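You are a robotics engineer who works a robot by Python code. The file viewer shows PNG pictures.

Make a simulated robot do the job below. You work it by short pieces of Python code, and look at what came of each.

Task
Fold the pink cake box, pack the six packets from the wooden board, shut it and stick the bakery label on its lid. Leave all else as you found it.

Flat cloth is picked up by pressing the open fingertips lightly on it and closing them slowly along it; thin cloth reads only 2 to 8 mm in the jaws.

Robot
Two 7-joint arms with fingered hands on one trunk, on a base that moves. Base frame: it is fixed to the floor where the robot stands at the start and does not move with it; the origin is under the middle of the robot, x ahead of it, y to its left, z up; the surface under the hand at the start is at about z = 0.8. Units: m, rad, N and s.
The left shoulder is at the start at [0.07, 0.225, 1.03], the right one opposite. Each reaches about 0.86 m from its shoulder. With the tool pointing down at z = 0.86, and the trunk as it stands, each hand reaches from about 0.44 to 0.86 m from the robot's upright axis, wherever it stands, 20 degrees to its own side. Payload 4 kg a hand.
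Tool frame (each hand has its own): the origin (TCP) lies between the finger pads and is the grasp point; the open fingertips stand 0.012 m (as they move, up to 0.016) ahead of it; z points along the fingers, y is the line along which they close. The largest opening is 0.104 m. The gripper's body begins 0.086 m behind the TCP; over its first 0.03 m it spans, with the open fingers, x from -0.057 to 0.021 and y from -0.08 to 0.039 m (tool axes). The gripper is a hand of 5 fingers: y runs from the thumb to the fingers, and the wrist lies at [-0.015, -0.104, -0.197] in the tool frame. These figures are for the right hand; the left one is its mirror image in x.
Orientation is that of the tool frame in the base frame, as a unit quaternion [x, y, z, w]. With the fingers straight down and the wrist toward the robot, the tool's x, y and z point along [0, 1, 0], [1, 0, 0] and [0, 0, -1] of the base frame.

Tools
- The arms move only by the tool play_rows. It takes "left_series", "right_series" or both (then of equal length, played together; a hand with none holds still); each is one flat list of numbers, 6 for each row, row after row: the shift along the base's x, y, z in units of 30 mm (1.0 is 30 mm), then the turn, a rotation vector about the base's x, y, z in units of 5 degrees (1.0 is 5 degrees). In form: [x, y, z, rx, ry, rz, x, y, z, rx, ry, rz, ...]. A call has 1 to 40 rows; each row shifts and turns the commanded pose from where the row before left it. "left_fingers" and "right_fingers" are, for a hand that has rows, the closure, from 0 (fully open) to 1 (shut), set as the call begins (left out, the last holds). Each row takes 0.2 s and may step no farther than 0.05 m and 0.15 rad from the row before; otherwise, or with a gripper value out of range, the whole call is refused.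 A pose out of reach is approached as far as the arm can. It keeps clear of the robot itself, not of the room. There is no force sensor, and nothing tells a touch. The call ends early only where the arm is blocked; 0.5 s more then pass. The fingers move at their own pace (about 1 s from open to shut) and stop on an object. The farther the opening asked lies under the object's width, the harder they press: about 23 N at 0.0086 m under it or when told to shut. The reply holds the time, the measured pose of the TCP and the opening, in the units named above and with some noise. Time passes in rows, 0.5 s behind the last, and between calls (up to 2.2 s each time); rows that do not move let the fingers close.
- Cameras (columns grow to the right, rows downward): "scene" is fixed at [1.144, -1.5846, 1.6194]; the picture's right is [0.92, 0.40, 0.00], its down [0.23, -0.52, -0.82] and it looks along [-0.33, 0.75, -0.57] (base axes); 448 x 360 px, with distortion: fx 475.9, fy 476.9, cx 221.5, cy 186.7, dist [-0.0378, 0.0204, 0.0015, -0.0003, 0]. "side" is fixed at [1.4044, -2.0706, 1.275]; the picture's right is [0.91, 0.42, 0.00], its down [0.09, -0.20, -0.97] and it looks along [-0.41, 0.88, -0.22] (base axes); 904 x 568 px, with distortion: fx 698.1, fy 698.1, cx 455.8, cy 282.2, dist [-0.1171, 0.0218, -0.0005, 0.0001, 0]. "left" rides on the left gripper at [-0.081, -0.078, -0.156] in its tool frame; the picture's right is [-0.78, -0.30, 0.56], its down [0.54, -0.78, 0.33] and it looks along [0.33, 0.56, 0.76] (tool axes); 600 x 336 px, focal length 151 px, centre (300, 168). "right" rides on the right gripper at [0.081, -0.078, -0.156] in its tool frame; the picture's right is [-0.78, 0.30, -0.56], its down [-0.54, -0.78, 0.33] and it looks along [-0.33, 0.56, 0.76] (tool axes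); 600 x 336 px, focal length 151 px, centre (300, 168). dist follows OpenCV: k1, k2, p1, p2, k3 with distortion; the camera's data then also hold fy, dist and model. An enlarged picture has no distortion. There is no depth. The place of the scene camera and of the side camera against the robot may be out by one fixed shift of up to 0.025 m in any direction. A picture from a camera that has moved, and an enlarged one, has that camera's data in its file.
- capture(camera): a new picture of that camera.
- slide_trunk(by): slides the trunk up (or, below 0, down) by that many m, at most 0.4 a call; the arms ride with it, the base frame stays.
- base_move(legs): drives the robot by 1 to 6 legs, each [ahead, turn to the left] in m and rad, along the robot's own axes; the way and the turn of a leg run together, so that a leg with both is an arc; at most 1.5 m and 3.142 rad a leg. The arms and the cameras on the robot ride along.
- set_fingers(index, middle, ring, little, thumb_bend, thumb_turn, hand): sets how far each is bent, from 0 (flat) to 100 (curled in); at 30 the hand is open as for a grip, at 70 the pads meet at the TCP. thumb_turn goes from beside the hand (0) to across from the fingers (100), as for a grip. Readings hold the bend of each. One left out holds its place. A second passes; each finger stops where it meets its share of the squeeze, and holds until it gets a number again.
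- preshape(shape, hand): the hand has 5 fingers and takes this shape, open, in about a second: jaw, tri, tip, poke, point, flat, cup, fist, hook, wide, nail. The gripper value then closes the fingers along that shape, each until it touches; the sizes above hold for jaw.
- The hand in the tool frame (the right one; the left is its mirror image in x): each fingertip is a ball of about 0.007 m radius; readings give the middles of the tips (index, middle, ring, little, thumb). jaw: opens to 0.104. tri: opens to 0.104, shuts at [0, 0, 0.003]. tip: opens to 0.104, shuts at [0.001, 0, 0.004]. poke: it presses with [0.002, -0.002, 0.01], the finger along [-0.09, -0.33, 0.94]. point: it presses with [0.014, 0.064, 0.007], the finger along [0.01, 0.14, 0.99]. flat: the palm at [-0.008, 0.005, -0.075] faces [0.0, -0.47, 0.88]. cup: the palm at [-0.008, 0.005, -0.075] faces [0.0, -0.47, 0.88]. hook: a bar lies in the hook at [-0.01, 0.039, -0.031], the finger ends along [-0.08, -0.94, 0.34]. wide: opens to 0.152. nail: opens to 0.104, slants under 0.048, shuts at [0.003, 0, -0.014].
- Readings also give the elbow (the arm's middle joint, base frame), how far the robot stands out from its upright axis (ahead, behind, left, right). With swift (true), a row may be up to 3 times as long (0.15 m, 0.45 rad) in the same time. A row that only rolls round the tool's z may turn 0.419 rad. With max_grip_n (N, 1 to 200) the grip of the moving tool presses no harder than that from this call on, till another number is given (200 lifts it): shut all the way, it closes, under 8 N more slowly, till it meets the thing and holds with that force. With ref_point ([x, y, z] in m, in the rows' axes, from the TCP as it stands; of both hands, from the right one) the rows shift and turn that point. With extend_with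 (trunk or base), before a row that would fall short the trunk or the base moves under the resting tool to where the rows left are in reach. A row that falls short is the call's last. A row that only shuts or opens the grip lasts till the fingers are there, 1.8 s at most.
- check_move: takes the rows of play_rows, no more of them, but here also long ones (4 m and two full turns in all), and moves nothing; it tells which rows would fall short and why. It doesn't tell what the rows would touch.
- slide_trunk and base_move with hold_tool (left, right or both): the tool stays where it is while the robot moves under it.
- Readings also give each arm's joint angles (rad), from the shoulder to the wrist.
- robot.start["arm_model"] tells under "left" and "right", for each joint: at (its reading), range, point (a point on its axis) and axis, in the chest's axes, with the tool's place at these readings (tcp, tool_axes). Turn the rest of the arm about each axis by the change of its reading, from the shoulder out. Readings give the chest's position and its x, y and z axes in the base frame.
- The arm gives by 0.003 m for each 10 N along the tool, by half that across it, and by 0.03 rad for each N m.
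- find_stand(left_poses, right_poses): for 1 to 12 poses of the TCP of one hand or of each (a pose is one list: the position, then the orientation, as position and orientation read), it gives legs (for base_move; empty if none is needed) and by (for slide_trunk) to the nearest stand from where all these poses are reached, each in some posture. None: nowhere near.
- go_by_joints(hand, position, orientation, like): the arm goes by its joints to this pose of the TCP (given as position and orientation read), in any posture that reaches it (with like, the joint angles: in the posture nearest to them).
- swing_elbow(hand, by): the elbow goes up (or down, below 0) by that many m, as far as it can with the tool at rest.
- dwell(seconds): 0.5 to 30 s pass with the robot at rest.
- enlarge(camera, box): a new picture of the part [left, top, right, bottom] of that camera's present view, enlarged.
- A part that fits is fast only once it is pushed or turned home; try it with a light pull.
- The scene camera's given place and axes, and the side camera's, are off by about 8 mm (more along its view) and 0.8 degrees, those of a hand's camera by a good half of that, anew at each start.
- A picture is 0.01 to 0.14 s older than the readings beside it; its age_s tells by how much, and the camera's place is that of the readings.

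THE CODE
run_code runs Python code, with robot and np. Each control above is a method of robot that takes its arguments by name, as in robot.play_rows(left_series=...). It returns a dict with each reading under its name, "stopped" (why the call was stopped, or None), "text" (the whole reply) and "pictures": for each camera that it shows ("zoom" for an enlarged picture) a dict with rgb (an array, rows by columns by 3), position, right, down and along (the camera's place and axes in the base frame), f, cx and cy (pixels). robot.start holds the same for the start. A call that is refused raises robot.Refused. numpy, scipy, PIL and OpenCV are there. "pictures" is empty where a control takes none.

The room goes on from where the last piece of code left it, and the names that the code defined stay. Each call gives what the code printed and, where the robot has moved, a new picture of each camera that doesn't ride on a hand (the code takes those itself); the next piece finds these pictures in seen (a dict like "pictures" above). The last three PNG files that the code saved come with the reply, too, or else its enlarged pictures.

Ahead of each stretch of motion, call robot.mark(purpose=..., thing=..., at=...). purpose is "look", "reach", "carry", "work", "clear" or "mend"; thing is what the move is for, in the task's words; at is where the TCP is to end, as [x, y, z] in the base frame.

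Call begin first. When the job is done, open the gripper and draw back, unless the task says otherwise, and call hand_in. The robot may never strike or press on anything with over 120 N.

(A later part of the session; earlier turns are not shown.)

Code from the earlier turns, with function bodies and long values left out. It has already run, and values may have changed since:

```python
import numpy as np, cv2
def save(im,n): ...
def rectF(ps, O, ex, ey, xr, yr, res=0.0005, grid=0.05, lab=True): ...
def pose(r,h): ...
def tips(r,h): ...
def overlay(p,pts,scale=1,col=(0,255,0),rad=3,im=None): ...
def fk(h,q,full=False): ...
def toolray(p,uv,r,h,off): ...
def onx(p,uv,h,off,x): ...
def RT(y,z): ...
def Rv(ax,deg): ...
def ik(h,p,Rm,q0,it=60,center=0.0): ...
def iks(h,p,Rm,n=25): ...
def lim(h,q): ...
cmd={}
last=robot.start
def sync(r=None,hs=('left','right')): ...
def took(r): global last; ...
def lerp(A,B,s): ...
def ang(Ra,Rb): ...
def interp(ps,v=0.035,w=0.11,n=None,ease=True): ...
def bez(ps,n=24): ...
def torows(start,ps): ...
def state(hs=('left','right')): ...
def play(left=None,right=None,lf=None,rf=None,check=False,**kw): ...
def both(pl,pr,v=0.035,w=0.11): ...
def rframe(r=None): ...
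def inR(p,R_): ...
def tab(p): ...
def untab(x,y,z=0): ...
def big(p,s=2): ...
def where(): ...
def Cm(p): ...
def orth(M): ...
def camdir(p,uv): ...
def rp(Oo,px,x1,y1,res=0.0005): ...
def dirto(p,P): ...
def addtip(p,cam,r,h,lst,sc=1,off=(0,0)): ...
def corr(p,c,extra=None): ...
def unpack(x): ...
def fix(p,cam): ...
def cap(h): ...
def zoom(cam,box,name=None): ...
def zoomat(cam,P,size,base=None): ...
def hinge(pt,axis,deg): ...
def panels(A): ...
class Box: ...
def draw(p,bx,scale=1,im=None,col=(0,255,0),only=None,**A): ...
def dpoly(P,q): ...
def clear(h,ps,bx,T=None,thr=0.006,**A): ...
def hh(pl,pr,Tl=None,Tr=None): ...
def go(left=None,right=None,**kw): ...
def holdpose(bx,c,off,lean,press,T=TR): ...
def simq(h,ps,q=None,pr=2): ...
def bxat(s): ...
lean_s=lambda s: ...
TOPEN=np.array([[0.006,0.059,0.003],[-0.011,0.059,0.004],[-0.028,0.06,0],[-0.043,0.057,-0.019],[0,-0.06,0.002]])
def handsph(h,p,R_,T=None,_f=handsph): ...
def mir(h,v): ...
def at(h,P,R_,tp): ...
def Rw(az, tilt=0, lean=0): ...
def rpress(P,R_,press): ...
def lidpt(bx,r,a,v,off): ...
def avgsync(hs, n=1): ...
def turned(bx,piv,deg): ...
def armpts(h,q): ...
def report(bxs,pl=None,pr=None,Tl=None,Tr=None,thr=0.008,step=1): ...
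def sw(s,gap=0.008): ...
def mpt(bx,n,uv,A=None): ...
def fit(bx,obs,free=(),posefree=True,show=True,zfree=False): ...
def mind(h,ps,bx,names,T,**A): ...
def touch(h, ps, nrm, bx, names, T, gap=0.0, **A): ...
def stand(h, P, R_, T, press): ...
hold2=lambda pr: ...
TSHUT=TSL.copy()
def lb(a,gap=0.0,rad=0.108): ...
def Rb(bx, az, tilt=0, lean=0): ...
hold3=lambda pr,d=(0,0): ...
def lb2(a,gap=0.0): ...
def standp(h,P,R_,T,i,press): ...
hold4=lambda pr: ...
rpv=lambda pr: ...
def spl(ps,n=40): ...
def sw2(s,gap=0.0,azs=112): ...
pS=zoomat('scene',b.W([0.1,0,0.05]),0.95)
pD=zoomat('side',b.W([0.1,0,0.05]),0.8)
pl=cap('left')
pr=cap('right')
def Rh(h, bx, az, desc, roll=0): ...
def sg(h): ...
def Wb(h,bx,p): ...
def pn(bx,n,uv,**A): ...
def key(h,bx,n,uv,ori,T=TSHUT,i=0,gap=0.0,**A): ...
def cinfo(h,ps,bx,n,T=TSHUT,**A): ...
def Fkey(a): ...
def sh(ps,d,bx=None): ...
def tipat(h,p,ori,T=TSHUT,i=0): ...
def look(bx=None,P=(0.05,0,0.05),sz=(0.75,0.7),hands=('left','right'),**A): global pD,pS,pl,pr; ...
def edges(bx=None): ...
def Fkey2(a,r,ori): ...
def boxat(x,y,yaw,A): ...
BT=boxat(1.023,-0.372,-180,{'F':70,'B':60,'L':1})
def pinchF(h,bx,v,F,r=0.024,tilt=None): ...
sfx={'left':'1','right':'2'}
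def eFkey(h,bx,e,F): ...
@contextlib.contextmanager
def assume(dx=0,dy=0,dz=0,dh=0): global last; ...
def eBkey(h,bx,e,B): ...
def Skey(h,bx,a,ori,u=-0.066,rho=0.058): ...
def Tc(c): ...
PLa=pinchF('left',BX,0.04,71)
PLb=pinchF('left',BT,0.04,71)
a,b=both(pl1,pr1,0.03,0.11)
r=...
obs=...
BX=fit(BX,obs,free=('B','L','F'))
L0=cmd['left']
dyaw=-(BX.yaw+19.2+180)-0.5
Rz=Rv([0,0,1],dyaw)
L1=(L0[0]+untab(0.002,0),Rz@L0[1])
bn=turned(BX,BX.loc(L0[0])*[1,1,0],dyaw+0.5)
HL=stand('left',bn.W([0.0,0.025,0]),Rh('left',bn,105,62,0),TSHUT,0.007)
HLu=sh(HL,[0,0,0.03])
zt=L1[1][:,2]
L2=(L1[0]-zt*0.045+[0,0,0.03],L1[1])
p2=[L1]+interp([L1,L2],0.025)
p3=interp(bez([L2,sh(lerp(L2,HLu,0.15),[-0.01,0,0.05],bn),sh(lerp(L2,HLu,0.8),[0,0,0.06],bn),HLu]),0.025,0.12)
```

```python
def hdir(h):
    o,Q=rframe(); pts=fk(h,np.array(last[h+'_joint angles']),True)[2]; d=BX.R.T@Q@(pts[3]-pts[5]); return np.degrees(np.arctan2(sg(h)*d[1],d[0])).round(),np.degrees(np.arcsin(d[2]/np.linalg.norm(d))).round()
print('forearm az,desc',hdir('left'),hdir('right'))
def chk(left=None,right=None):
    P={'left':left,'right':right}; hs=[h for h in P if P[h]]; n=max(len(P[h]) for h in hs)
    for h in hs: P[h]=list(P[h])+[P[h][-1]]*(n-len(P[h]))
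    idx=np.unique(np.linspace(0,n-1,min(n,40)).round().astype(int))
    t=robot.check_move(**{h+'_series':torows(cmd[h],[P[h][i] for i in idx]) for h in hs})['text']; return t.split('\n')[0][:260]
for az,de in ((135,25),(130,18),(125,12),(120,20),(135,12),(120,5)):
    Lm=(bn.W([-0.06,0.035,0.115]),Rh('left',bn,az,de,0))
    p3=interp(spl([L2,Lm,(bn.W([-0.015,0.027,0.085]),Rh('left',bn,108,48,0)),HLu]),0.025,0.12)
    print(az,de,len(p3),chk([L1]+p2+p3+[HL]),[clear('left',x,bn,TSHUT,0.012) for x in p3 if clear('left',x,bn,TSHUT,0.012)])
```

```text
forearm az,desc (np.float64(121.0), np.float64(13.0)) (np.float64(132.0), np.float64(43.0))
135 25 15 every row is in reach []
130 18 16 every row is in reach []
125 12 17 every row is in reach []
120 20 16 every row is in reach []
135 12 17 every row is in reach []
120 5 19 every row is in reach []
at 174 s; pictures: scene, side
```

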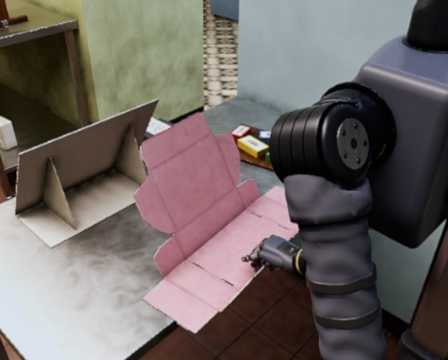

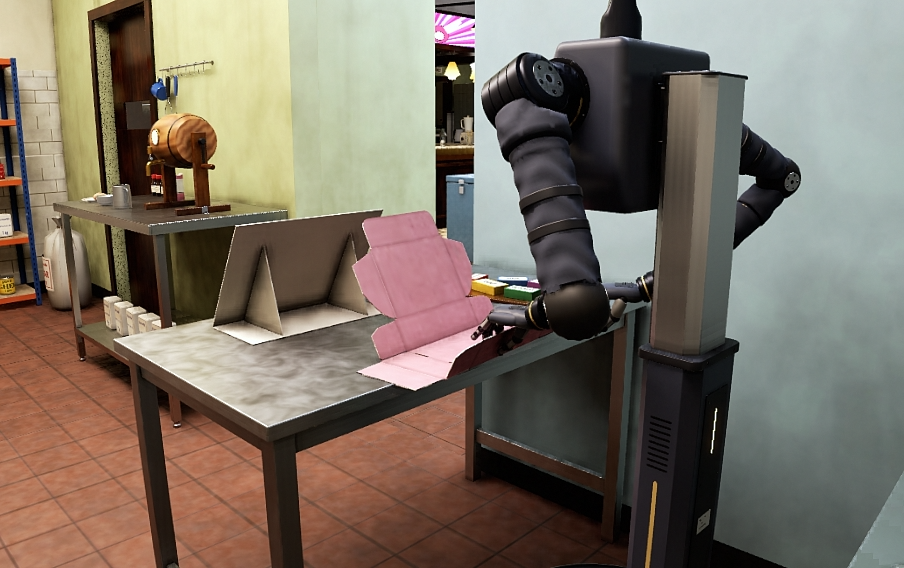

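```python
Lm=(bn.W([-0.06,0.035,0.115]),Rh('left',bn,130,18,0))
p3=interp(spl([L2,Lm,(bn.W([-0.015,0.027,0.085]),Rh('left',bn,108,48,0)),HLu]),0.025,0.12)
robot.mark(purpose='mend',thing='square the cake box to the table edge',at=L1[0].tolist())
r=play(interp([cmd['left'],L1],0.008,0.035))
robot.mark(purpose='reach',thing='base of the cake box',at=HL[0].tolist())
if not r['stopped']: r=play(p2,lf=0.6,max_grip_n=200)
if not r['stopped']: r=play(p3,[cmd['right']],lf=1.0,rf=1.0,max_grip_n=200)
print(last['left_bend'],last['right_bend'])
if not r['stopped'] and min(last['left_bend'][:3])>=67: r=play(interp([HLu,HL],0.012))
BX=bn
look()
for h in cmd: print(h,BX.loc(tips(last,h)),last[h+'_bend'])
```

```text
left pos [ 0.924 -0.759  0.821] err mm [ 0.3  0.6 -0.1] rot [ 0.  -0.1  0.4] w 0.0021 q [-0.49  0.26 -0.85  1.9   1.86  0.84 -1.78] elb [ 1.164 -1.135  1.031]
left pos [ 0.943 -0.767  0.891] err mm [ 1.7  0.7 -1.4] rot [ 0.1 -0.   0.4] w 0.0437 q [-0.58  0.28 -0.89  2.15  1.91  0.93 -1.98] elb [ 1.185 -1.152  1.044]
left pos [ 0.84  -0.713  0.835] err mm [-0.2 -0.2 -1.4] rot [ 0.  -0.3 -0.2] w 0.0001 q [ 1.52  0.26 -2.55  1.8   2.88  0.3  -1.31] elb [ 0.731 -0.976  1.285]
right pos [ 1.063 -0.57   0.836] err mm [-0.1 -0.1  0. ] rot [ 0.1  0.  -0.2] w 0.0 q [-0.76  1.   -0.58  2.04 -1.88 -0.46  2.28] elb [ 1.431 -0.392  1.174]
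[70.0, 71.0, 71.0, 71.0, 73.0, 100.0] [70.0, 71.0, 71.0, 71.0, 73.0, 100.0]
left pos [ 0.838 -0.711  0.813] err mm [-1.4  1.5  6.4] rot [ 0.4 -0.2 -0. ] w 0.0001 q [ 1.45  0.26 -2.53  1.73  2.83  0.29 -1.3 ] elb [ 0.736 -0.978  1.263]
left [[-0.007  0.022  0.009]
 [ 0.011  0.027  0.009]
 [ 0.026  0.029  0.011]
 [ 0.043  0.03   0.024]
 [ 0.002  0.026  0.011]] [71.0, 71.0, 71.0, 71.0, 73.0, 100.0]
right [[-0.166 -0.173  0.032]
 [-0.159 -0.189  0.032]
 [-0.151 -0.205  0.034]
 [-0.146 -0.22   0.047]
 [-0.166 -0.183  0.033]] [70.0, 71.0, 71.0, 71.0, 73.0, 100.0]
at 183 s; pictures: scene, side, a.png, b.png, c.png
```

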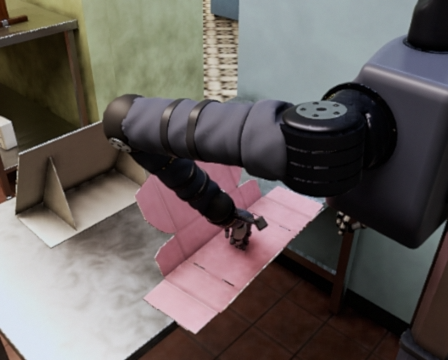

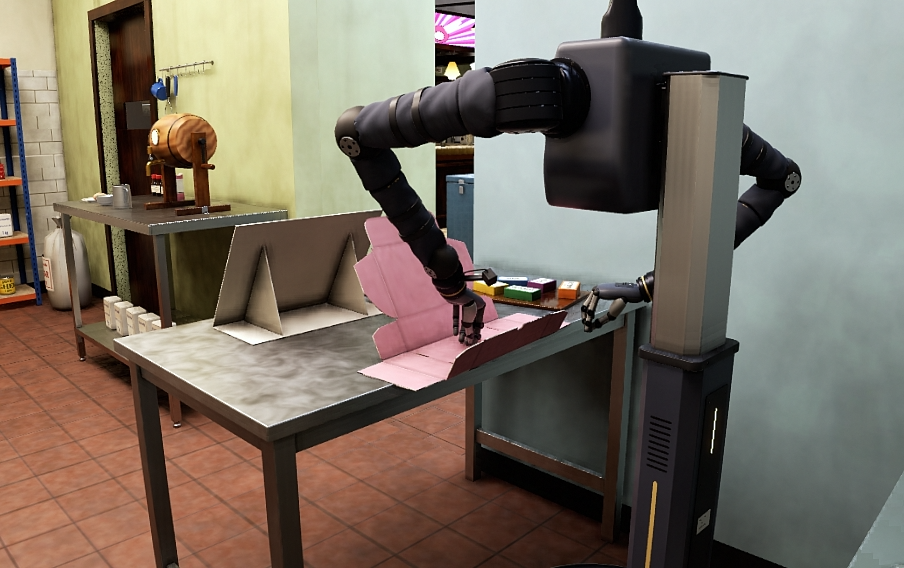

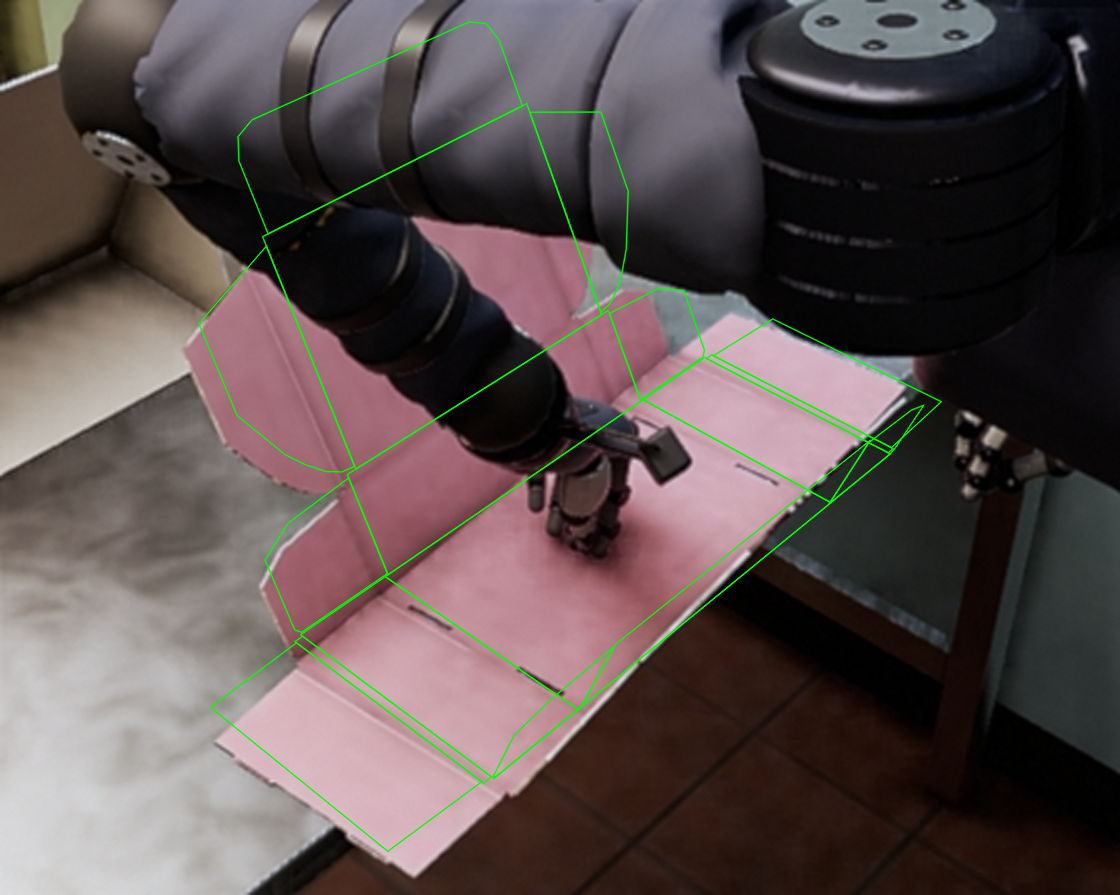

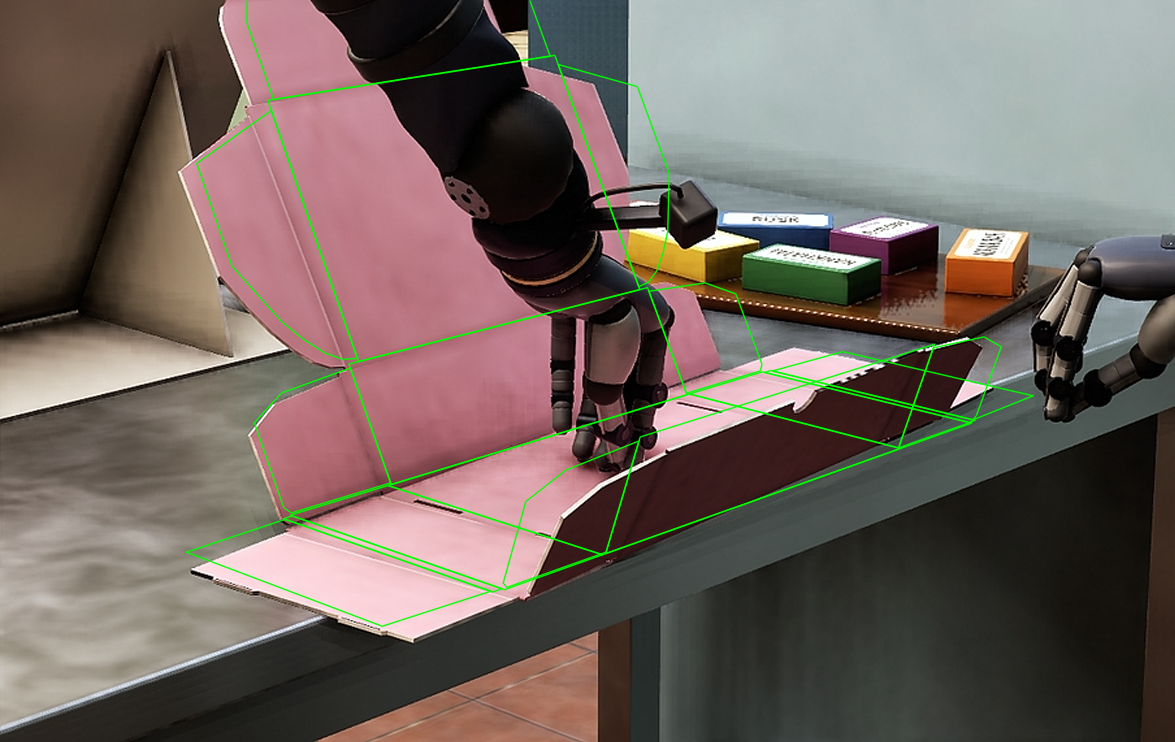

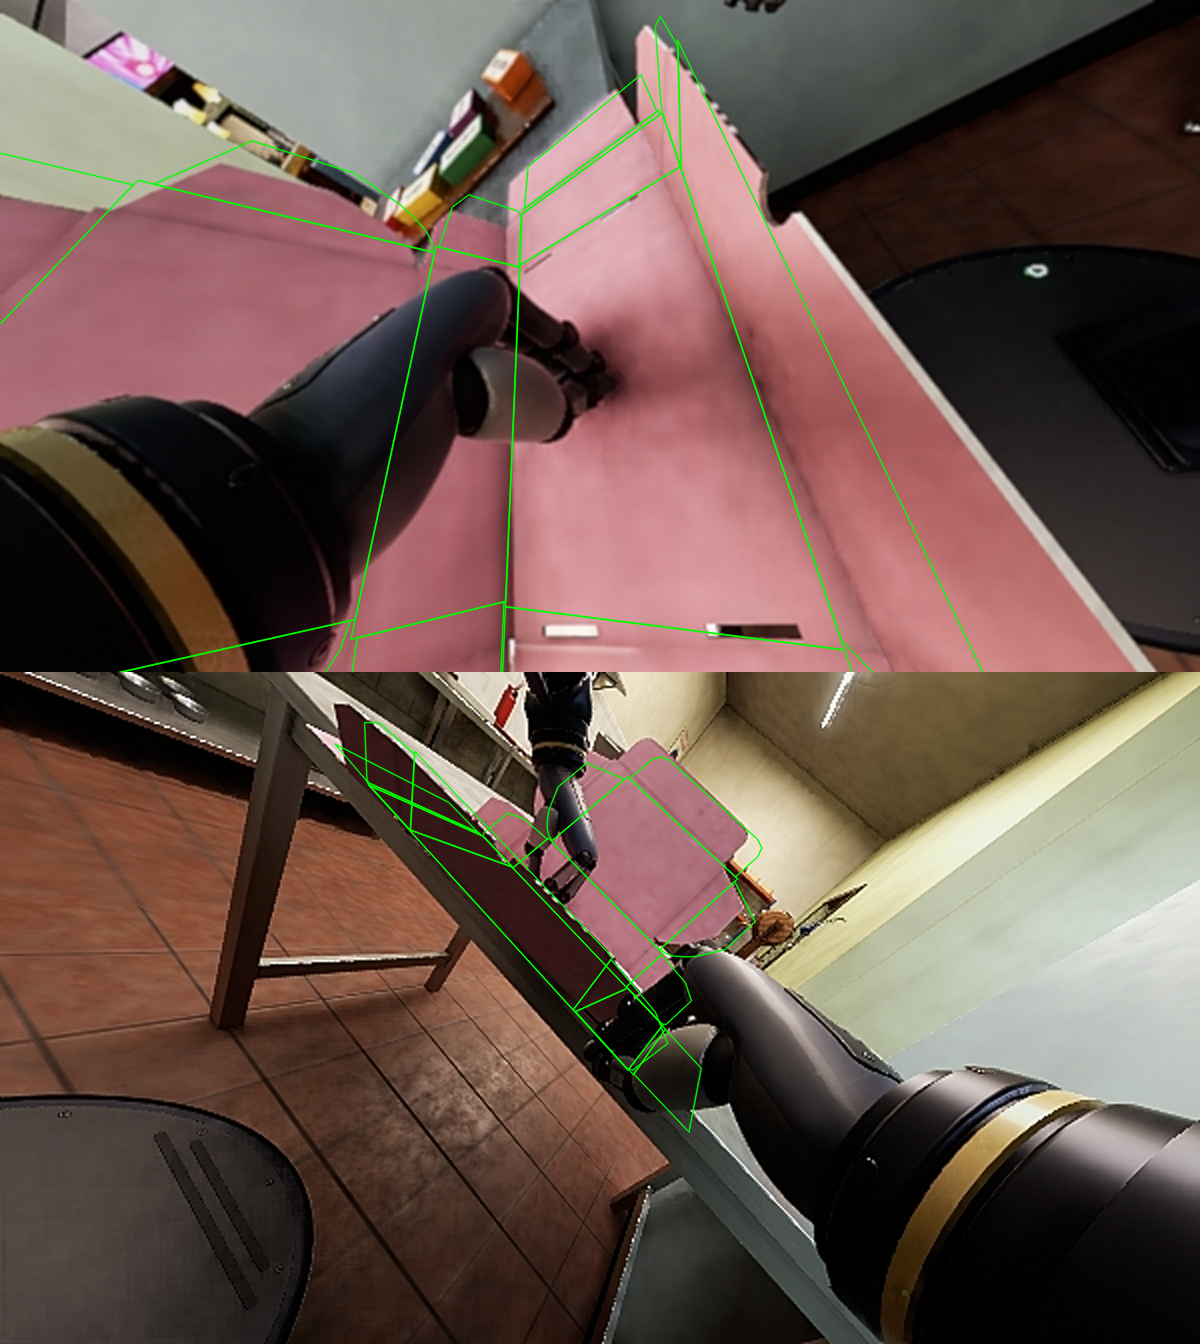

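```python
obs=[(pS,2.5,(214,744),'I1',(.078,.285)),(pS,2.5,(417,877),'I1',(-.078,.285)),(pS,2.5,(184,347),'W1',(.294,.188)),(pS,2.5,(259,586),'eB1',(.1405,.209)),(pS,2.5,(430,617),'base',(.0446,.1266)),(pS,2.5,(541,680),'base',(-.0446,.1266)),(pS,2.5,(757,474),'base',(-.0446,-.1266)),(pS,2.5,(729,313),'I2',(.078,-.285)),
(pD,1.3,(190,573),'I1',(.078,.285)),(pD,1.3,(414,641),'I1',(-.078,.285)),(pD,1.3,(178,171),'W1',(.294,.188)),(pD,1.3,(249,433),'eB1',(.1405,.209)),(pD,1.3,(561,517),'eF1',(-.1405,.209)),(pD,1.3,(666,449),'F',(-.1595,.13)),(pD,1.3,(981,347),'eF2',(-.1405,-.209)),
(pl,2,(571,631),'base',(.0446,.1266)),(pl,2,(754,631),'base',(-.0446,.1266))]
BX=fit(BX,obs,free=('B','L','F')); edges()
save(np.vstack([draw(pl,BX,2),draw(pr,BX,2)]),'c')
def eFpath(h,F0):
    ks=[eFkey(h,BX,e,F0+dF)[0] for e,dF in ((0,0),(25,5),(50,8),(75,6),(100,0),(125,-4),(150,-7))]
    return ks
ks=eFpath('right',BX.A['F'])
for k in ks: print(BX.loc(k[0]),clear('right',k,BX,TSHUT,0.008,eF2=170),hh(cmd['left'],k,TSHUT,TSHUT))
pE=interp(spl([cmd['right']]+ks),0.02,0.11); print(len(pE),chk(None,pE))
```

```text
box [ 1.022 -0.38 ] yaw -174.6 {'B': 62.5, 'L': -0.2, 'F': 63.3} res [1.6 1.1 2.5 1.3 0.8 1.  0.6 0.5 1.9 1.4 1.  1.3 0.5 1.4 1.1 0.6 3.1]
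table edge u: [(-0.285, np.float64(-0.073)), (-0.2, np.float64(-0.065)), (-0.13, np.float64(-0.058)), (0, np.float64(-0.046)), (0.13, np.float64(-0.034)), (0.2, np.float64(-0.027)), (0.285, np.float64(-0.019))]
[-0.143 -0.187  0.007] {} (194, 'f0', 'f1')
[-0.105 -0.2    0.027] {} (182, 'f0', 'f1')
[-0.068 -0.194  0.039] {} (161, 'f0', 'f1')
[-0.043 -0.166  0.049] {} (125, 'f0', 'f1')
[-0.041 -0.134  0.056] {} (90, 'f0', 'f1')
[-0.048 -0.108  0.056] {} (63, 'f0', 'f1')
[-0.063 -0.086  0.049] {} (41, 'f0', 'f2')
16 right hand would fall short: row 11, 12, 13, 14, 15 (row 11: joint 3, 7 at its end (1 is at the shoulder); short by 0.017 m and 0.105 rad; another posture of the arm reaches the last pose; with extend_with the robot looks for a place from which the rows are in
at 183 s; pictures: scene, side, c.png
```

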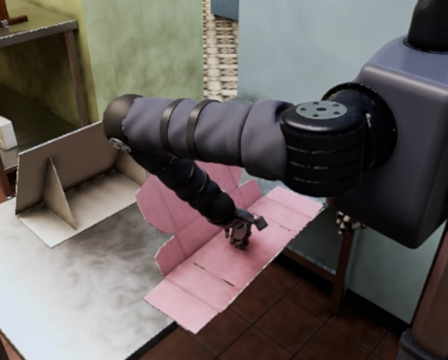

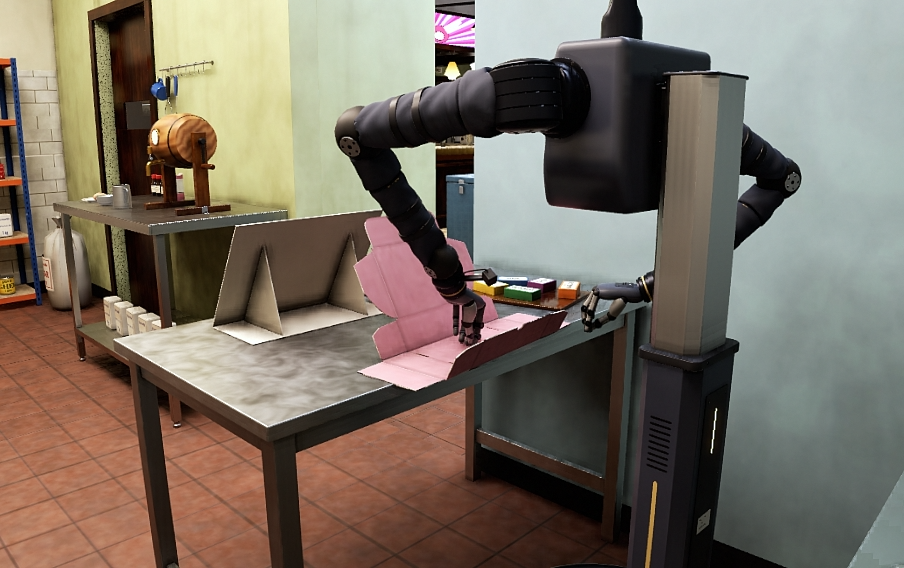

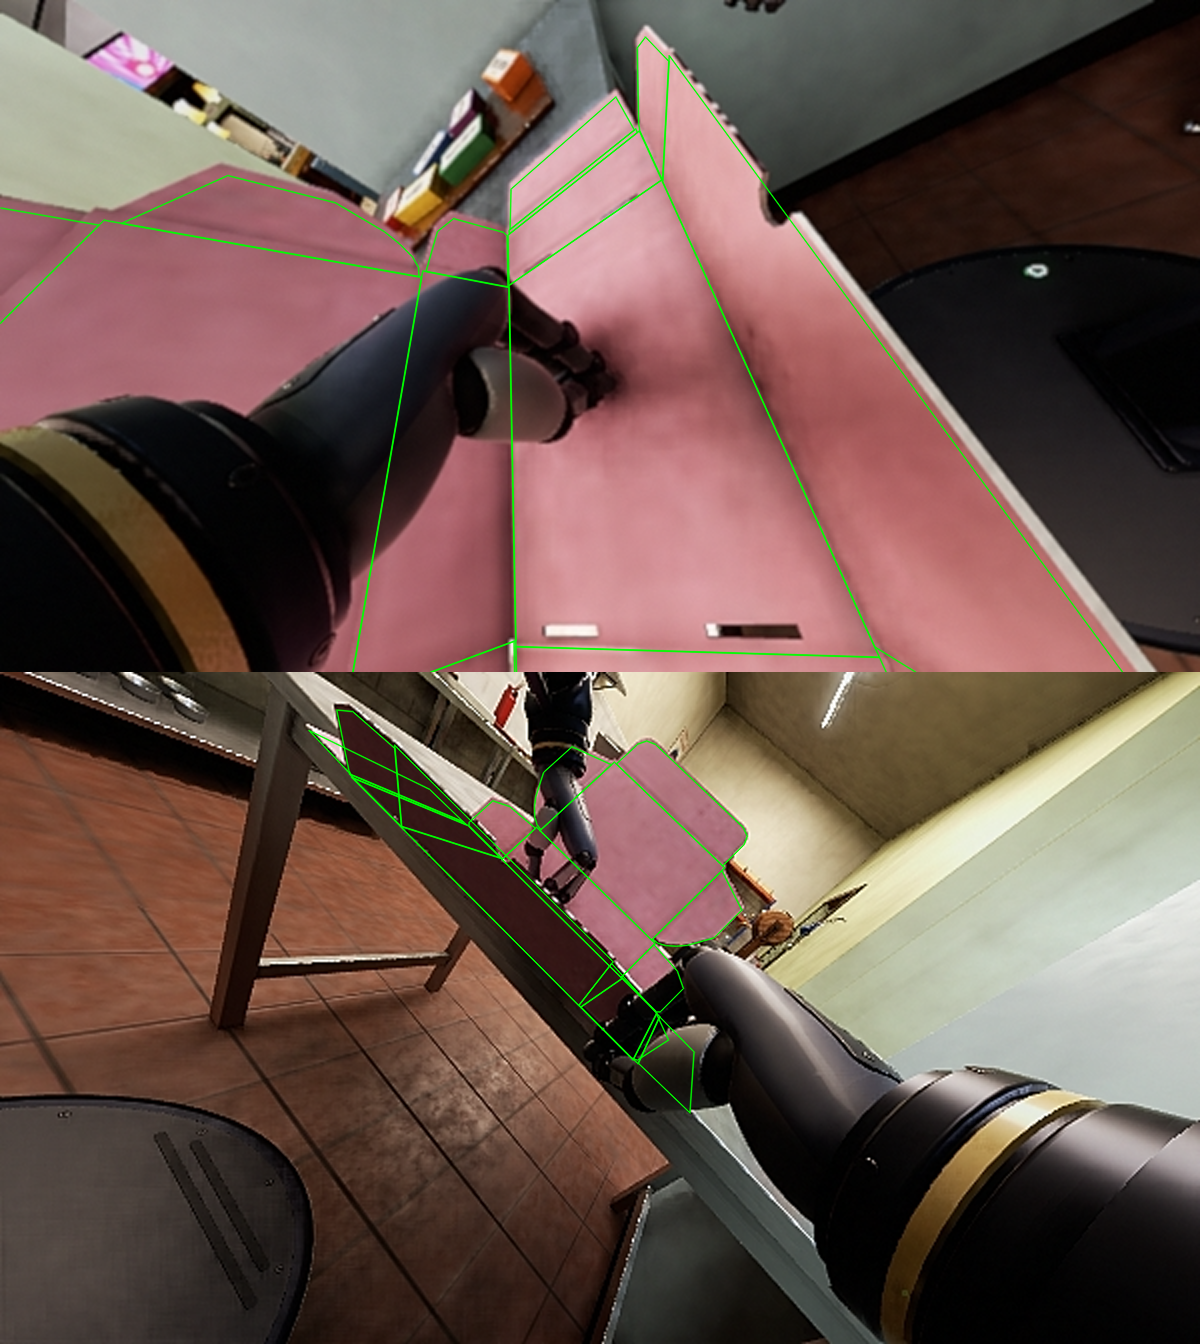

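```python
def eFkey(h,bx,e,F,des=(40,54,56,50),azs=(150,135,116,92)):
    ori=(np.interp(e,[0,40,90,150],azs),np.interp(e,[0,40,90,150],des),0); d=np.interp(e,[0,60,150],[0.046,0.052,0.06])
    n='eF'+sfx[h]; A={n:e,'F':F}; return key(h,bx,n,(-0.085-np.interp(e,[0,60,150],[0.04,0.036,0.028]),0.13+d),ori,**A),n,A
def eFpath(h,F0,**kw):
    return [eFkey(h,BX,e,F0+dF,**kw) for e,dF in ((0,0),(25,7),(50,11),(75,9),(100,2),(125,-3),(150,-6))]
for des in ((38,48,50,46),(40,54,56,50),(42,60,60,52)):
    kk=eFpath('right',BX.A['F'],des=des); ks=[k[0] for k in kk]
    pE=interp(spl([cmd['right']]+ks),0.02,0.11); print(des,len(pE),chk(None,pE))
    for k,n,A in kk: print('  ',BX.loc(k[0]),cinfo('right',k,BX,n,**A),clear('right',k,BX,TSHUT,0.008,eF2=170),hh(cmd['left'],k,TSHUT,TSHUT))
    q=np.array(last['right_joint angles']); o,Q=rframe(); out=[]
    for p,R_ in pE:
        q,e,pts=ik('right',Q.T@(p-o)-[0,0,last['chest position'][2]],Q.T@R_,q,it=30); out.append(q[4:].round(1).tolist())
    print(out[::2],q.round(2))
```

```text
(38, 48, 50, 46) 15 every row is in reach
   [-0.147 -0.185  0.017] f2 at [-0.145 -0.201] off-normal 19 {} (191, 'f0', 'f1')
   [-0.11  -0.199  0.035] f1 at [-0.147 -0.197] off-normal 10 {} (177, 'f0', 'f1')
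   [-0.074 -0.195  0.044] f1 at [-0.143 -0.204] off-normal 31 {} (155, 'f0', 'f1')
   [-0.047 -0.171  0.051] f1 at [-0.14  -0.209] off-normal 49 {} (124, 'f0', 'f1')
   [-0.042 -0.137  0.057] f0 at [-0.146 -0.199] off-normal 14 {} (87, 'f0', 'f1')
   [-0.048 -0.109  0.056] f0tip at [-0.115 -0.188] off-normal 0 {} (59, 'f0', 'f1')
   [-0.062 -0.086  0.047] f0tip at [-0.113 -0.19 ] off-normal 0 {} (41, 'f0', 'f2')
[[-1.9, -0.4, 2.3], [-1.8, -0.2, 2.3], [-1.8, 0.2, 2.3], [-1.8, 0.5, 2.3], [-1.8, 0.7, 2.2], [-1.7, 0.8, 2.1], [-1.7, 0.9, 2.0], [-1.6, 1.0, 1.8]] [ 0.16  0.7  -0.71  1.78 -1.61  1.03  1.83]
(40, 54, 56, 50) 15 every row is in reach
   [-0.148 -0.185  0.016] f2 at [-0.145 -0.201] off-normal 13 {} (190, 'f0', 'f1')
   [-0.112 -0.2    0.034] f1 at [-0.148 -0.193] off-normal 66 {} (175, 'f0', 'f1')
   [-0.076 -0.197  0.044] f1 at [-0.142 -0.205] off-normal 14 {} (153, 'f0', 'f1')
   [-0.048 -0.175  0.051] f1 at [-0.14  -0.209] off-normal 45 {} (122, 'f0', 'f1')
   [-0.041 -0.14   0.057] f0 at [-0.145 -0.2  ] off-normal 12 {} (85, 'f0', 'f1')
   [-0.048 -0.109  0.056] f0tip at [-0.115 -0.188] off-normal 0 {} (55, 'f0', 'f1')
   [-0.062 -0.086  0.047] f0tip at [-0.113 -0.19 ] off-normal 0 {} (38, 'f0', 'f2')
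[[-1.9, -0.4, 2.3], [-1.6, -0.0, 2.0], [-0.7, -0.2, 1.4], [-0.0, -0.2, 0.9], [0.2, -0.1, 0.8], [0.2, -0.0, 0.8], [0.1, 0.1, 0.8], [0.1, 0.2, 0.8]] [ 1.4   0.69 -2.43  1.82  0.11  0.23  0.77]
(42, 60, 60, 52) 15 every row is in reach
   [-0.148 -0.185  0.016] f2 at [-0.145 -0.2  ] off-normal 7 {} (188, 'f0', 'f1')
   [-0.117 -0.202  0.032] f1 at [-0.148 -0.193] off-normal 38 {} (175, 'f0', 'f1')
   [-0.078 -0.2    0.044] f1 at [-0.143 -0.204] off-normal 69 {} (151, 'f0', 'f1')
   [-0.048 -0.176  0.051] f1 at [-0.139 -0.209] off-normal 45 {} (120, 'f0', 'f1')
   [-0.041 -0.141  0.058] f0 at [-0.144 -0.201] off-normal 10 {} (83, 'f0', 'f1')
   [-0.048 -0.109  0.056] f0tip at [-0.125 -0.194] off-normal 0 {} (53, 'f0', 'f1')
   [-0.062 -0.086  0.047] f0tip at [-0.113 -0.19 ] off-normal 0 {} (36, 'f0', 'f2')
[[-1.8, -0.4, 2.2], [-1.2, -0.2, 1.8], [-0.4, -0.3, 1.1], [0.3, -0.3, 0.6], [0.6, -0.2, 0.4], [0.8, -0.1, 0.3], [0.8, 0.1, 0.3], [0.6, 0.2, 0.4]] [ 1.49  0.6  -2.55  1.83  0.57  0.22  0.39]
at 183 s; pictures: scene, side
```

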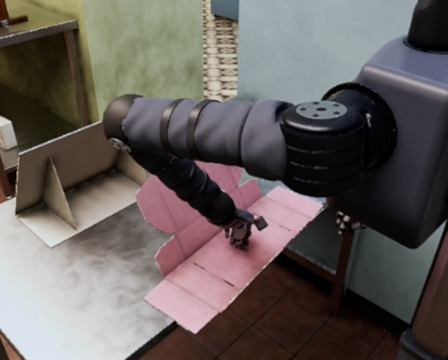

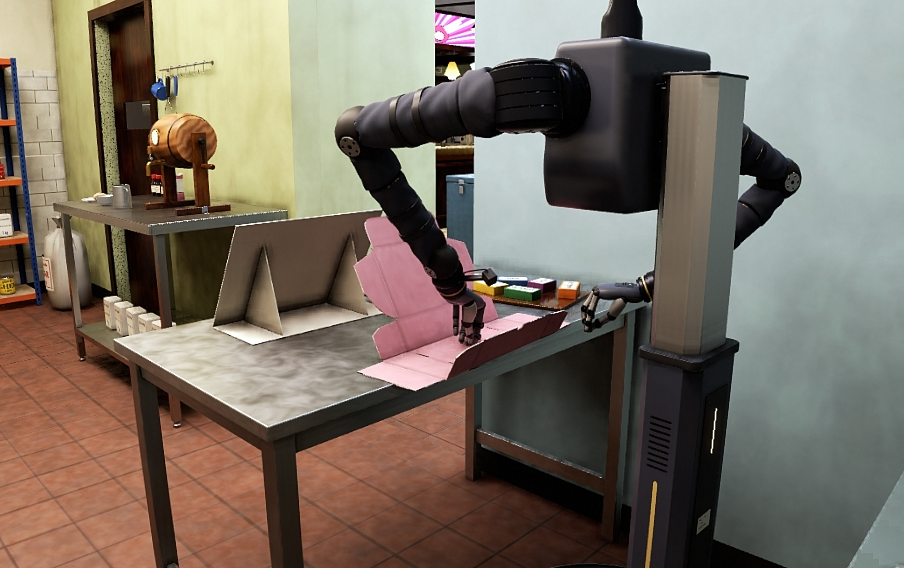

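```python
def eFkey(h,bx,e,F,des=(40,54,56,50),azs=(150,133,114,92)):
    ori=(np.interp(e,[0,40,90,150],azs),np.interp(e,[0,40,90,150],des),0); d=np.interp(e,[0,60,100,150],[0.044,0.044,0.052,0.06])
    n='eF'+sfx[h]; A={n:e,'F':F}; return key(h,bx,n,(-0.085-np.interp(e,[0,60,150],[0.04,0.036,0.028]),0.13+d),ori,**A),n,A
def eBkey(h,bx,e,B):
    ori=(np.interp(e,[0,90,150],[102,116,150]),np.interp(e,[0,90,150],[44,46,52]),np.interp(e,[0,90,150],[16,4,0])); d=np.interp(e,[0,60,150],[0.062,0.06,0.064])
    n='eB'+sfx[h]; A={n:e,'B':B}; return key(h,bx,n,(0.085+np.interp(e,[0,90],[0.038,0.028]),0.13+d),ori,**A),n,A
def eBpath(h,bx,B0): return [eBkey(h,bx,e,B0+dB) for e,dB in ((0,0),(25,7),(50,10),(75,7),(100,0),(125,-6),(150,-10))]
def tipb(h,bx,p,ori,T=TSHUT,i=0): return at(h,Wb(h,bx,p),Rh(h,bx,*ori),T[i])
def shb(h,bx,ps,d): return (ps[0]+bx.R@np.array([d[0],sg(h)*d[1],d[2]]),ps[1])
def Skey(h,bx,a):
    ori=(np.interp(a,[0,30,60,90,104],[168,162,150,138,135]),np.interp(a,[0,30,104],[10,12,20]),0)
    n='S'+sfx[h]; A={n:a}; return key(h,bx,n,(np.interp(a,[0,15,45],[-0.069,-0.066,-0.05]),0.1325+np.interp(a,[0,30,60],[0.036,0.05,0.056])),ori,T=TOPEN,i=0,**A),n,A
def seqF(h,bx,**kw):
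    ks=[eFkey(h,bx,e,bx.A['F']+dF,**kw)[0] for e,dF in ((0,0),(25,7),(50,11),(75,9),(100,2),(125,-3),(150,-6))]
    kB=eBkey(h,bx,0,bx.A['B'])[0]
    rel=[ks[-1],tipb(h,bx,(-0.046,0.108,0.056),(95,50,0)),tipb(h,bx,(-0.034,0.145,0.056),(98,50,2)),tipb(h,bx,(-0.02,0.20,0.055),(100,48,5)),tipb(h,bx,(0.06,0.245,0.05),(102,46,12)),shb(h,bx,kB,(0.012,0.04,0.01)),shb(h,bx,kB,(0.012,0.004,0.002))]
    return ks,rel
def seqB(h,bx):
    ks=[k[0] for k in eBpath(h,bx,bx.A['B'])]
    S0=tipb(h,bx,(-0.069,0.1685,-0.045),(168,10,0),TOPEN,0)
    rel=[ks[-1],tipb(h,bx,(0.048,0.108,0.06),(148,50,0)),tipb(h,bx,(0.032,0.15,0.06),(146,48,0)),tipb(h,bx,(0.0,0.205,0.055),(148,42,0)),tipb(h,bx,(-0.09,0.21,0.04),(154,32,0))]
    app=[rel[-1],tipb(h,bx,(-0.115,0.19,0.02),(160,22,0),TOPEN,0),tipb(h,bx,(-0.112,0.175,-0.035),(166,12,0),TOPEN,0),S0]
    return ks,rel,app
BX2=turned(BX,[0,0.06,0],-5); edges(BX2)
for des in ((38,48,50,46),(40,54,56,50),(42,60,60,52)):
    kF,rF=seqF('right',BX,des=des); kB,rB,aS=seqB('right',BX2); kS=[Skey('right',BX2,a)[0] for a in (0,15,30,45,60,75,90,104)]
    P1=interp(spl([cmd['right']]+kF),0.02,0.11); P2=interp(spl(rF),0.03,0.11); P3=interp(spl(kB),0.02,0.11); P4=interp(spl(rB),0.03,0.11)+interp(spl(aS),0.03,0.11); P5=interp(spl([aS[-1]]+kS),0.02,0.1)
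    print(des,[len(x) for x in (P1,P2,P3,P4,P5)],'|',chk(None,P1+P2),'|',chk(None,P1+P2+P3),'|',chk(None,P1+P2+P3+P4+P5))
for x in P2: print(BX.loc(x[0]),clear('right',x,BX,TSHUT,0.01,eF2=70))
for k,n,A in eBpath('right',BX2,62): print(BX2.loc(k[0]),cinfo('right',k,BX2,n,**A),{a:b for a,b in clear('right',k,BX2,TSHUT,0.012,eF2=70,**A).items() if a[:3]!=n},hh(cmd['left'],k,TSHUT,TSHUT))
for i,x in enumerate(P4): print(BX2.loc(x[0]),clear('right',x,BX2,TSHUT if i<len(interp(spl(rB),0.03,0.11)) else TOPEN,0.01,eF2=70,eB2=70))
for a in (0,15,30,45,60,75,90,104):
    k,n,A=Skey('right',BX2,a); print(a,BX2.loc(k[0]+k[1]@TOPEN[0]),cinfo('right',k,BX2,n,TOPEN,**A),{a:b for a,b in clear('right',k,BX2,TOPEN,0.008,eF2=95,eB2=95,**A).items() if a[:2]!=n})
```

```text
table edge u: [(-0.285, np.float64(-0.042)), (-0.2, np.float64(-0.042)), (-0.13, np.float64(-0.041)), (0, np.float64(-0.04)), (0.13, np.float64(-0.04)), (0.2, np.float64(-0.039)), (0.285, np.float64(-0.039))]
(38, 48, 50, 46) [14, 13, 12, 18, 10] | every row is in reach | every row is in reach | every row is in reach
(40, 54, 56, 50) [14, 13, 12, 18, 10] | every row is in reach | every row is in reach | every row is in reach
(42, 60, 60, 52) [15, 13, 12, 18, 10] | every row is in reach | every row is in reach | every row is in reach
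[-0.052 -0.094  0.054] {}
[-0.037 -0.117  0.06 ] {}
[-0.029 -0.145  0.06 ] {'eF2:thtip': 1, 'eF2:th': 1, 'eF2:f0tip': 7}
[-0.022 -0.172  0.059] {'eF2:thtip': 9, 'eF2:f0': 4, 'eF2:f0tip': 1}
[-0.015 -0.2    0.058] {}
[-0.001 -0.225  0.057] {}
[ 0.022 -0.241  0.056] {}
[ 0.049 -0.25   0.054] {}
[ 0.077 -0.25   0.051] {}
[ 0.105 -0.245  0.046] {}
[ 0.132 -0.24   0.039] {}
[ 0.139 -0.217  0.032] {}
[ 0.137 -0.203  0.029] {'W2:f0': 7}
[ 0.125 -0.199  0.027] f0 at [ 0.15 -0.19] off-normal 34 {'W2:f0': 11, 'W2:f1': 10} (187, 'f1', 'f0')
[ 0.092 -0.199  0.039] f0 at [ 0.148 -0.193] off-normal 29 {'W2:f1': 11} (171, 'f1', 'f0tip')
[ 0.065 -0.187  0.045] f0 at [ 0.147 -0.195] off-normal 17 {} (151, 'f1', 'f0')
[ 0.049 -0.166  0.05 ] f0 at [ 0.145 -0.2  ] off-normal 10 {} (126, 'f1', 'f0')
[ 0.046 -0.14   0.058] f1 at [ 0.153 -0.184] off-normal 12 {} (100, 'f1', 'f0')
[ 0.056 -0.11   0.059] f1 at [ 0.145 -0.184] off-normal 0 {} (73, 'f1', 'f0')
[ 0.072 -0.087  0.05 ] f1 at [ 0.144 -0.184] off-normal 0 {} (62, 'f2', 'f0')
[ 0.063 -0.096  0.057] {'eB2:f3tip': 1, 'eB2:f3': 7}
[ 0.048 -0.118  0.064] {'eB2:f3tip': -5, 'eB2:f2tip': 0, 'eB2:f2': 5, 'eB2:f3': 3}
[ 0.039 -0.143  0.064] {'eB2:thtip': 2, 'eB2:f1tip': -7, 'eB2:th': 5, 'eB2:f2tip': 0, 'eB2:f2': -2, 'eB2:f1': -1}
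[ 0.029 -0.168  0.063] {'eB2:thtip': 4, 'eB2:f1tip': 7, 'eB2:f0': 4, 'eB2:f0tip': -3, 'eB2:f1': 3}
[ 0.018 -0.194  0.062] {}
[ 0.001 -0.213  0.058] {}
[-0.025 -0.221  0.054] {}
[-0.051 -0.225  0.05 ] {}
[-0.078 -0.222  0.045] {}
[-0.091 -0.219  0.042] {}
[-0.104 -0.219  0.036] {}
[-0.13  -0.219  0.021] {}
[-0.151 -0.216  0.   ] {}
[-0.158 -0.208 -0.027] {}
[-0.157 -0.198 -0.055] {}
[-0.148 -0.19  -0.08 ] {}
[-0.12  -0.184 -0.088] {}
[-0.105 -0.182 -0.09 ] {'S2:f1': 8}
0 [-0.069 -0.169 -0.037] f1 at [-0.085 -0.19 ] off-normal 23 {'P2:f2': 6, 'I2:f2': 7}
15 [-0.066 -0.182 -0.019] f1 at [-0.084 -0.204] off-normal 0 {'P2:f1': 0, 'I2:f1': 4}
30 [-0.058 -0.185  0.009] f0 at [-0.085 -0.196] off-normal 9 {'P2:f0': 5, 'P2:f1': -3, 'I2:f2': 7, 'I2:f1': -6, 'table:f1tip': 7}
45 [-0.05  -0.18   0.028] f0 at [-0.085 -0.206] off-normal 18 {'P2:f0': 0, 'P2:f1': 4, 'I2:f0': 2, 'I2:f1': -1}
60 [-0.05  -0.168  0.044] f0tip at [-0.058 -0.196] off-normal 0 {'P2:f0': 2, 'P2:f0tip': 5, 'P2:f1': 7, 'I2:f0': 3, 'I2:f1': 6}
75 [-0.05  -0.155  0.052] f0tip at [-0.05  -0.189] off-normal 0 {'P2:f0': 5, 'P2:f0tip': 6}
90 [-0.05  -0.141  0.056] f0tip at [-0.05  -0.188] off-normal 0 {'eF2:f0tip': 7}
104 [-0.05  -0.127  0.056] f0tip at [-0.05  -0.189] off-normal 0 {'eF2:f1tip': 6, 'eF2:f0': 3, 'eF2:f0tip': -6}
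at 183 s; pictures: scene, side
```

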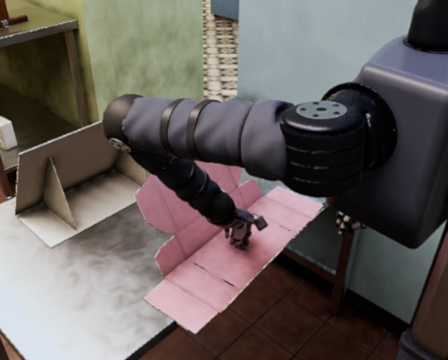

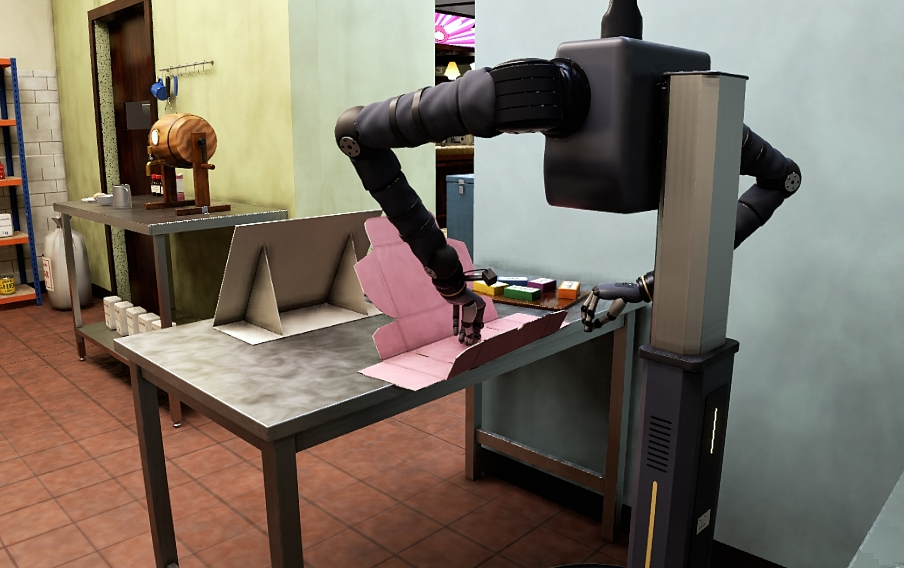

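```python
kF,rF=seqF('right',BX,des=(41,56,58,51))
P1=interp(spl([cmd['right']]+kF),0.02,0.11)
robot.mark(purpose='work',thing='fold in the front right ear of the cake box',at=P1[-1][0].tolist())
r=go(None,P1)
look(eF2=150,F=57)
for h in cmd: print(h,BX.loc(tips(last,h)),last[h+'_bend'])
```

```text
15 rows: every row is in reach
right fingertips at the last pose, as now bent (base frame): [[0.928, -0.631, 0.847], [0.912, -0.624, 0.847], [0.896, -0.62, 0.849], [0.88, -0.616, 0.863], [0.921, -0.625, 0.849]]
right pos [ 0.922 -0.625  0.849] err mm [1.4 0.7 0. ] rot [-0.4  0.2 -0.1] w 0.0 q [ 0.11  0.64 -0.62  1.83 -1.78  1.14  1.92] elb [ 1.25  -0.413  1.052]
left [[-0.009  0.012  0.008]
 [ 0.009  0.015  0.008]
 [ 0.024  0.016  0.011]
 [ 0.041  0.016  0.024]
 [-0.     0.013  0.012]] [71.0, 71.0, 71.0, 71.0, 74.0, 100.0]
right [[-0.07  -0.082  0.045]
 [-0.052 -0.084  0.045]
 [-0.035 -0.085  0.047]
 [-0.019 -0.085  0.06 ]
 [-0.062 -0.087  0.046]] [70.0, 71.0, 71.0, 71.0, 73.0, 100.0]
at 187 s; pictures: scene, side, a.png, b.png, c.png
```

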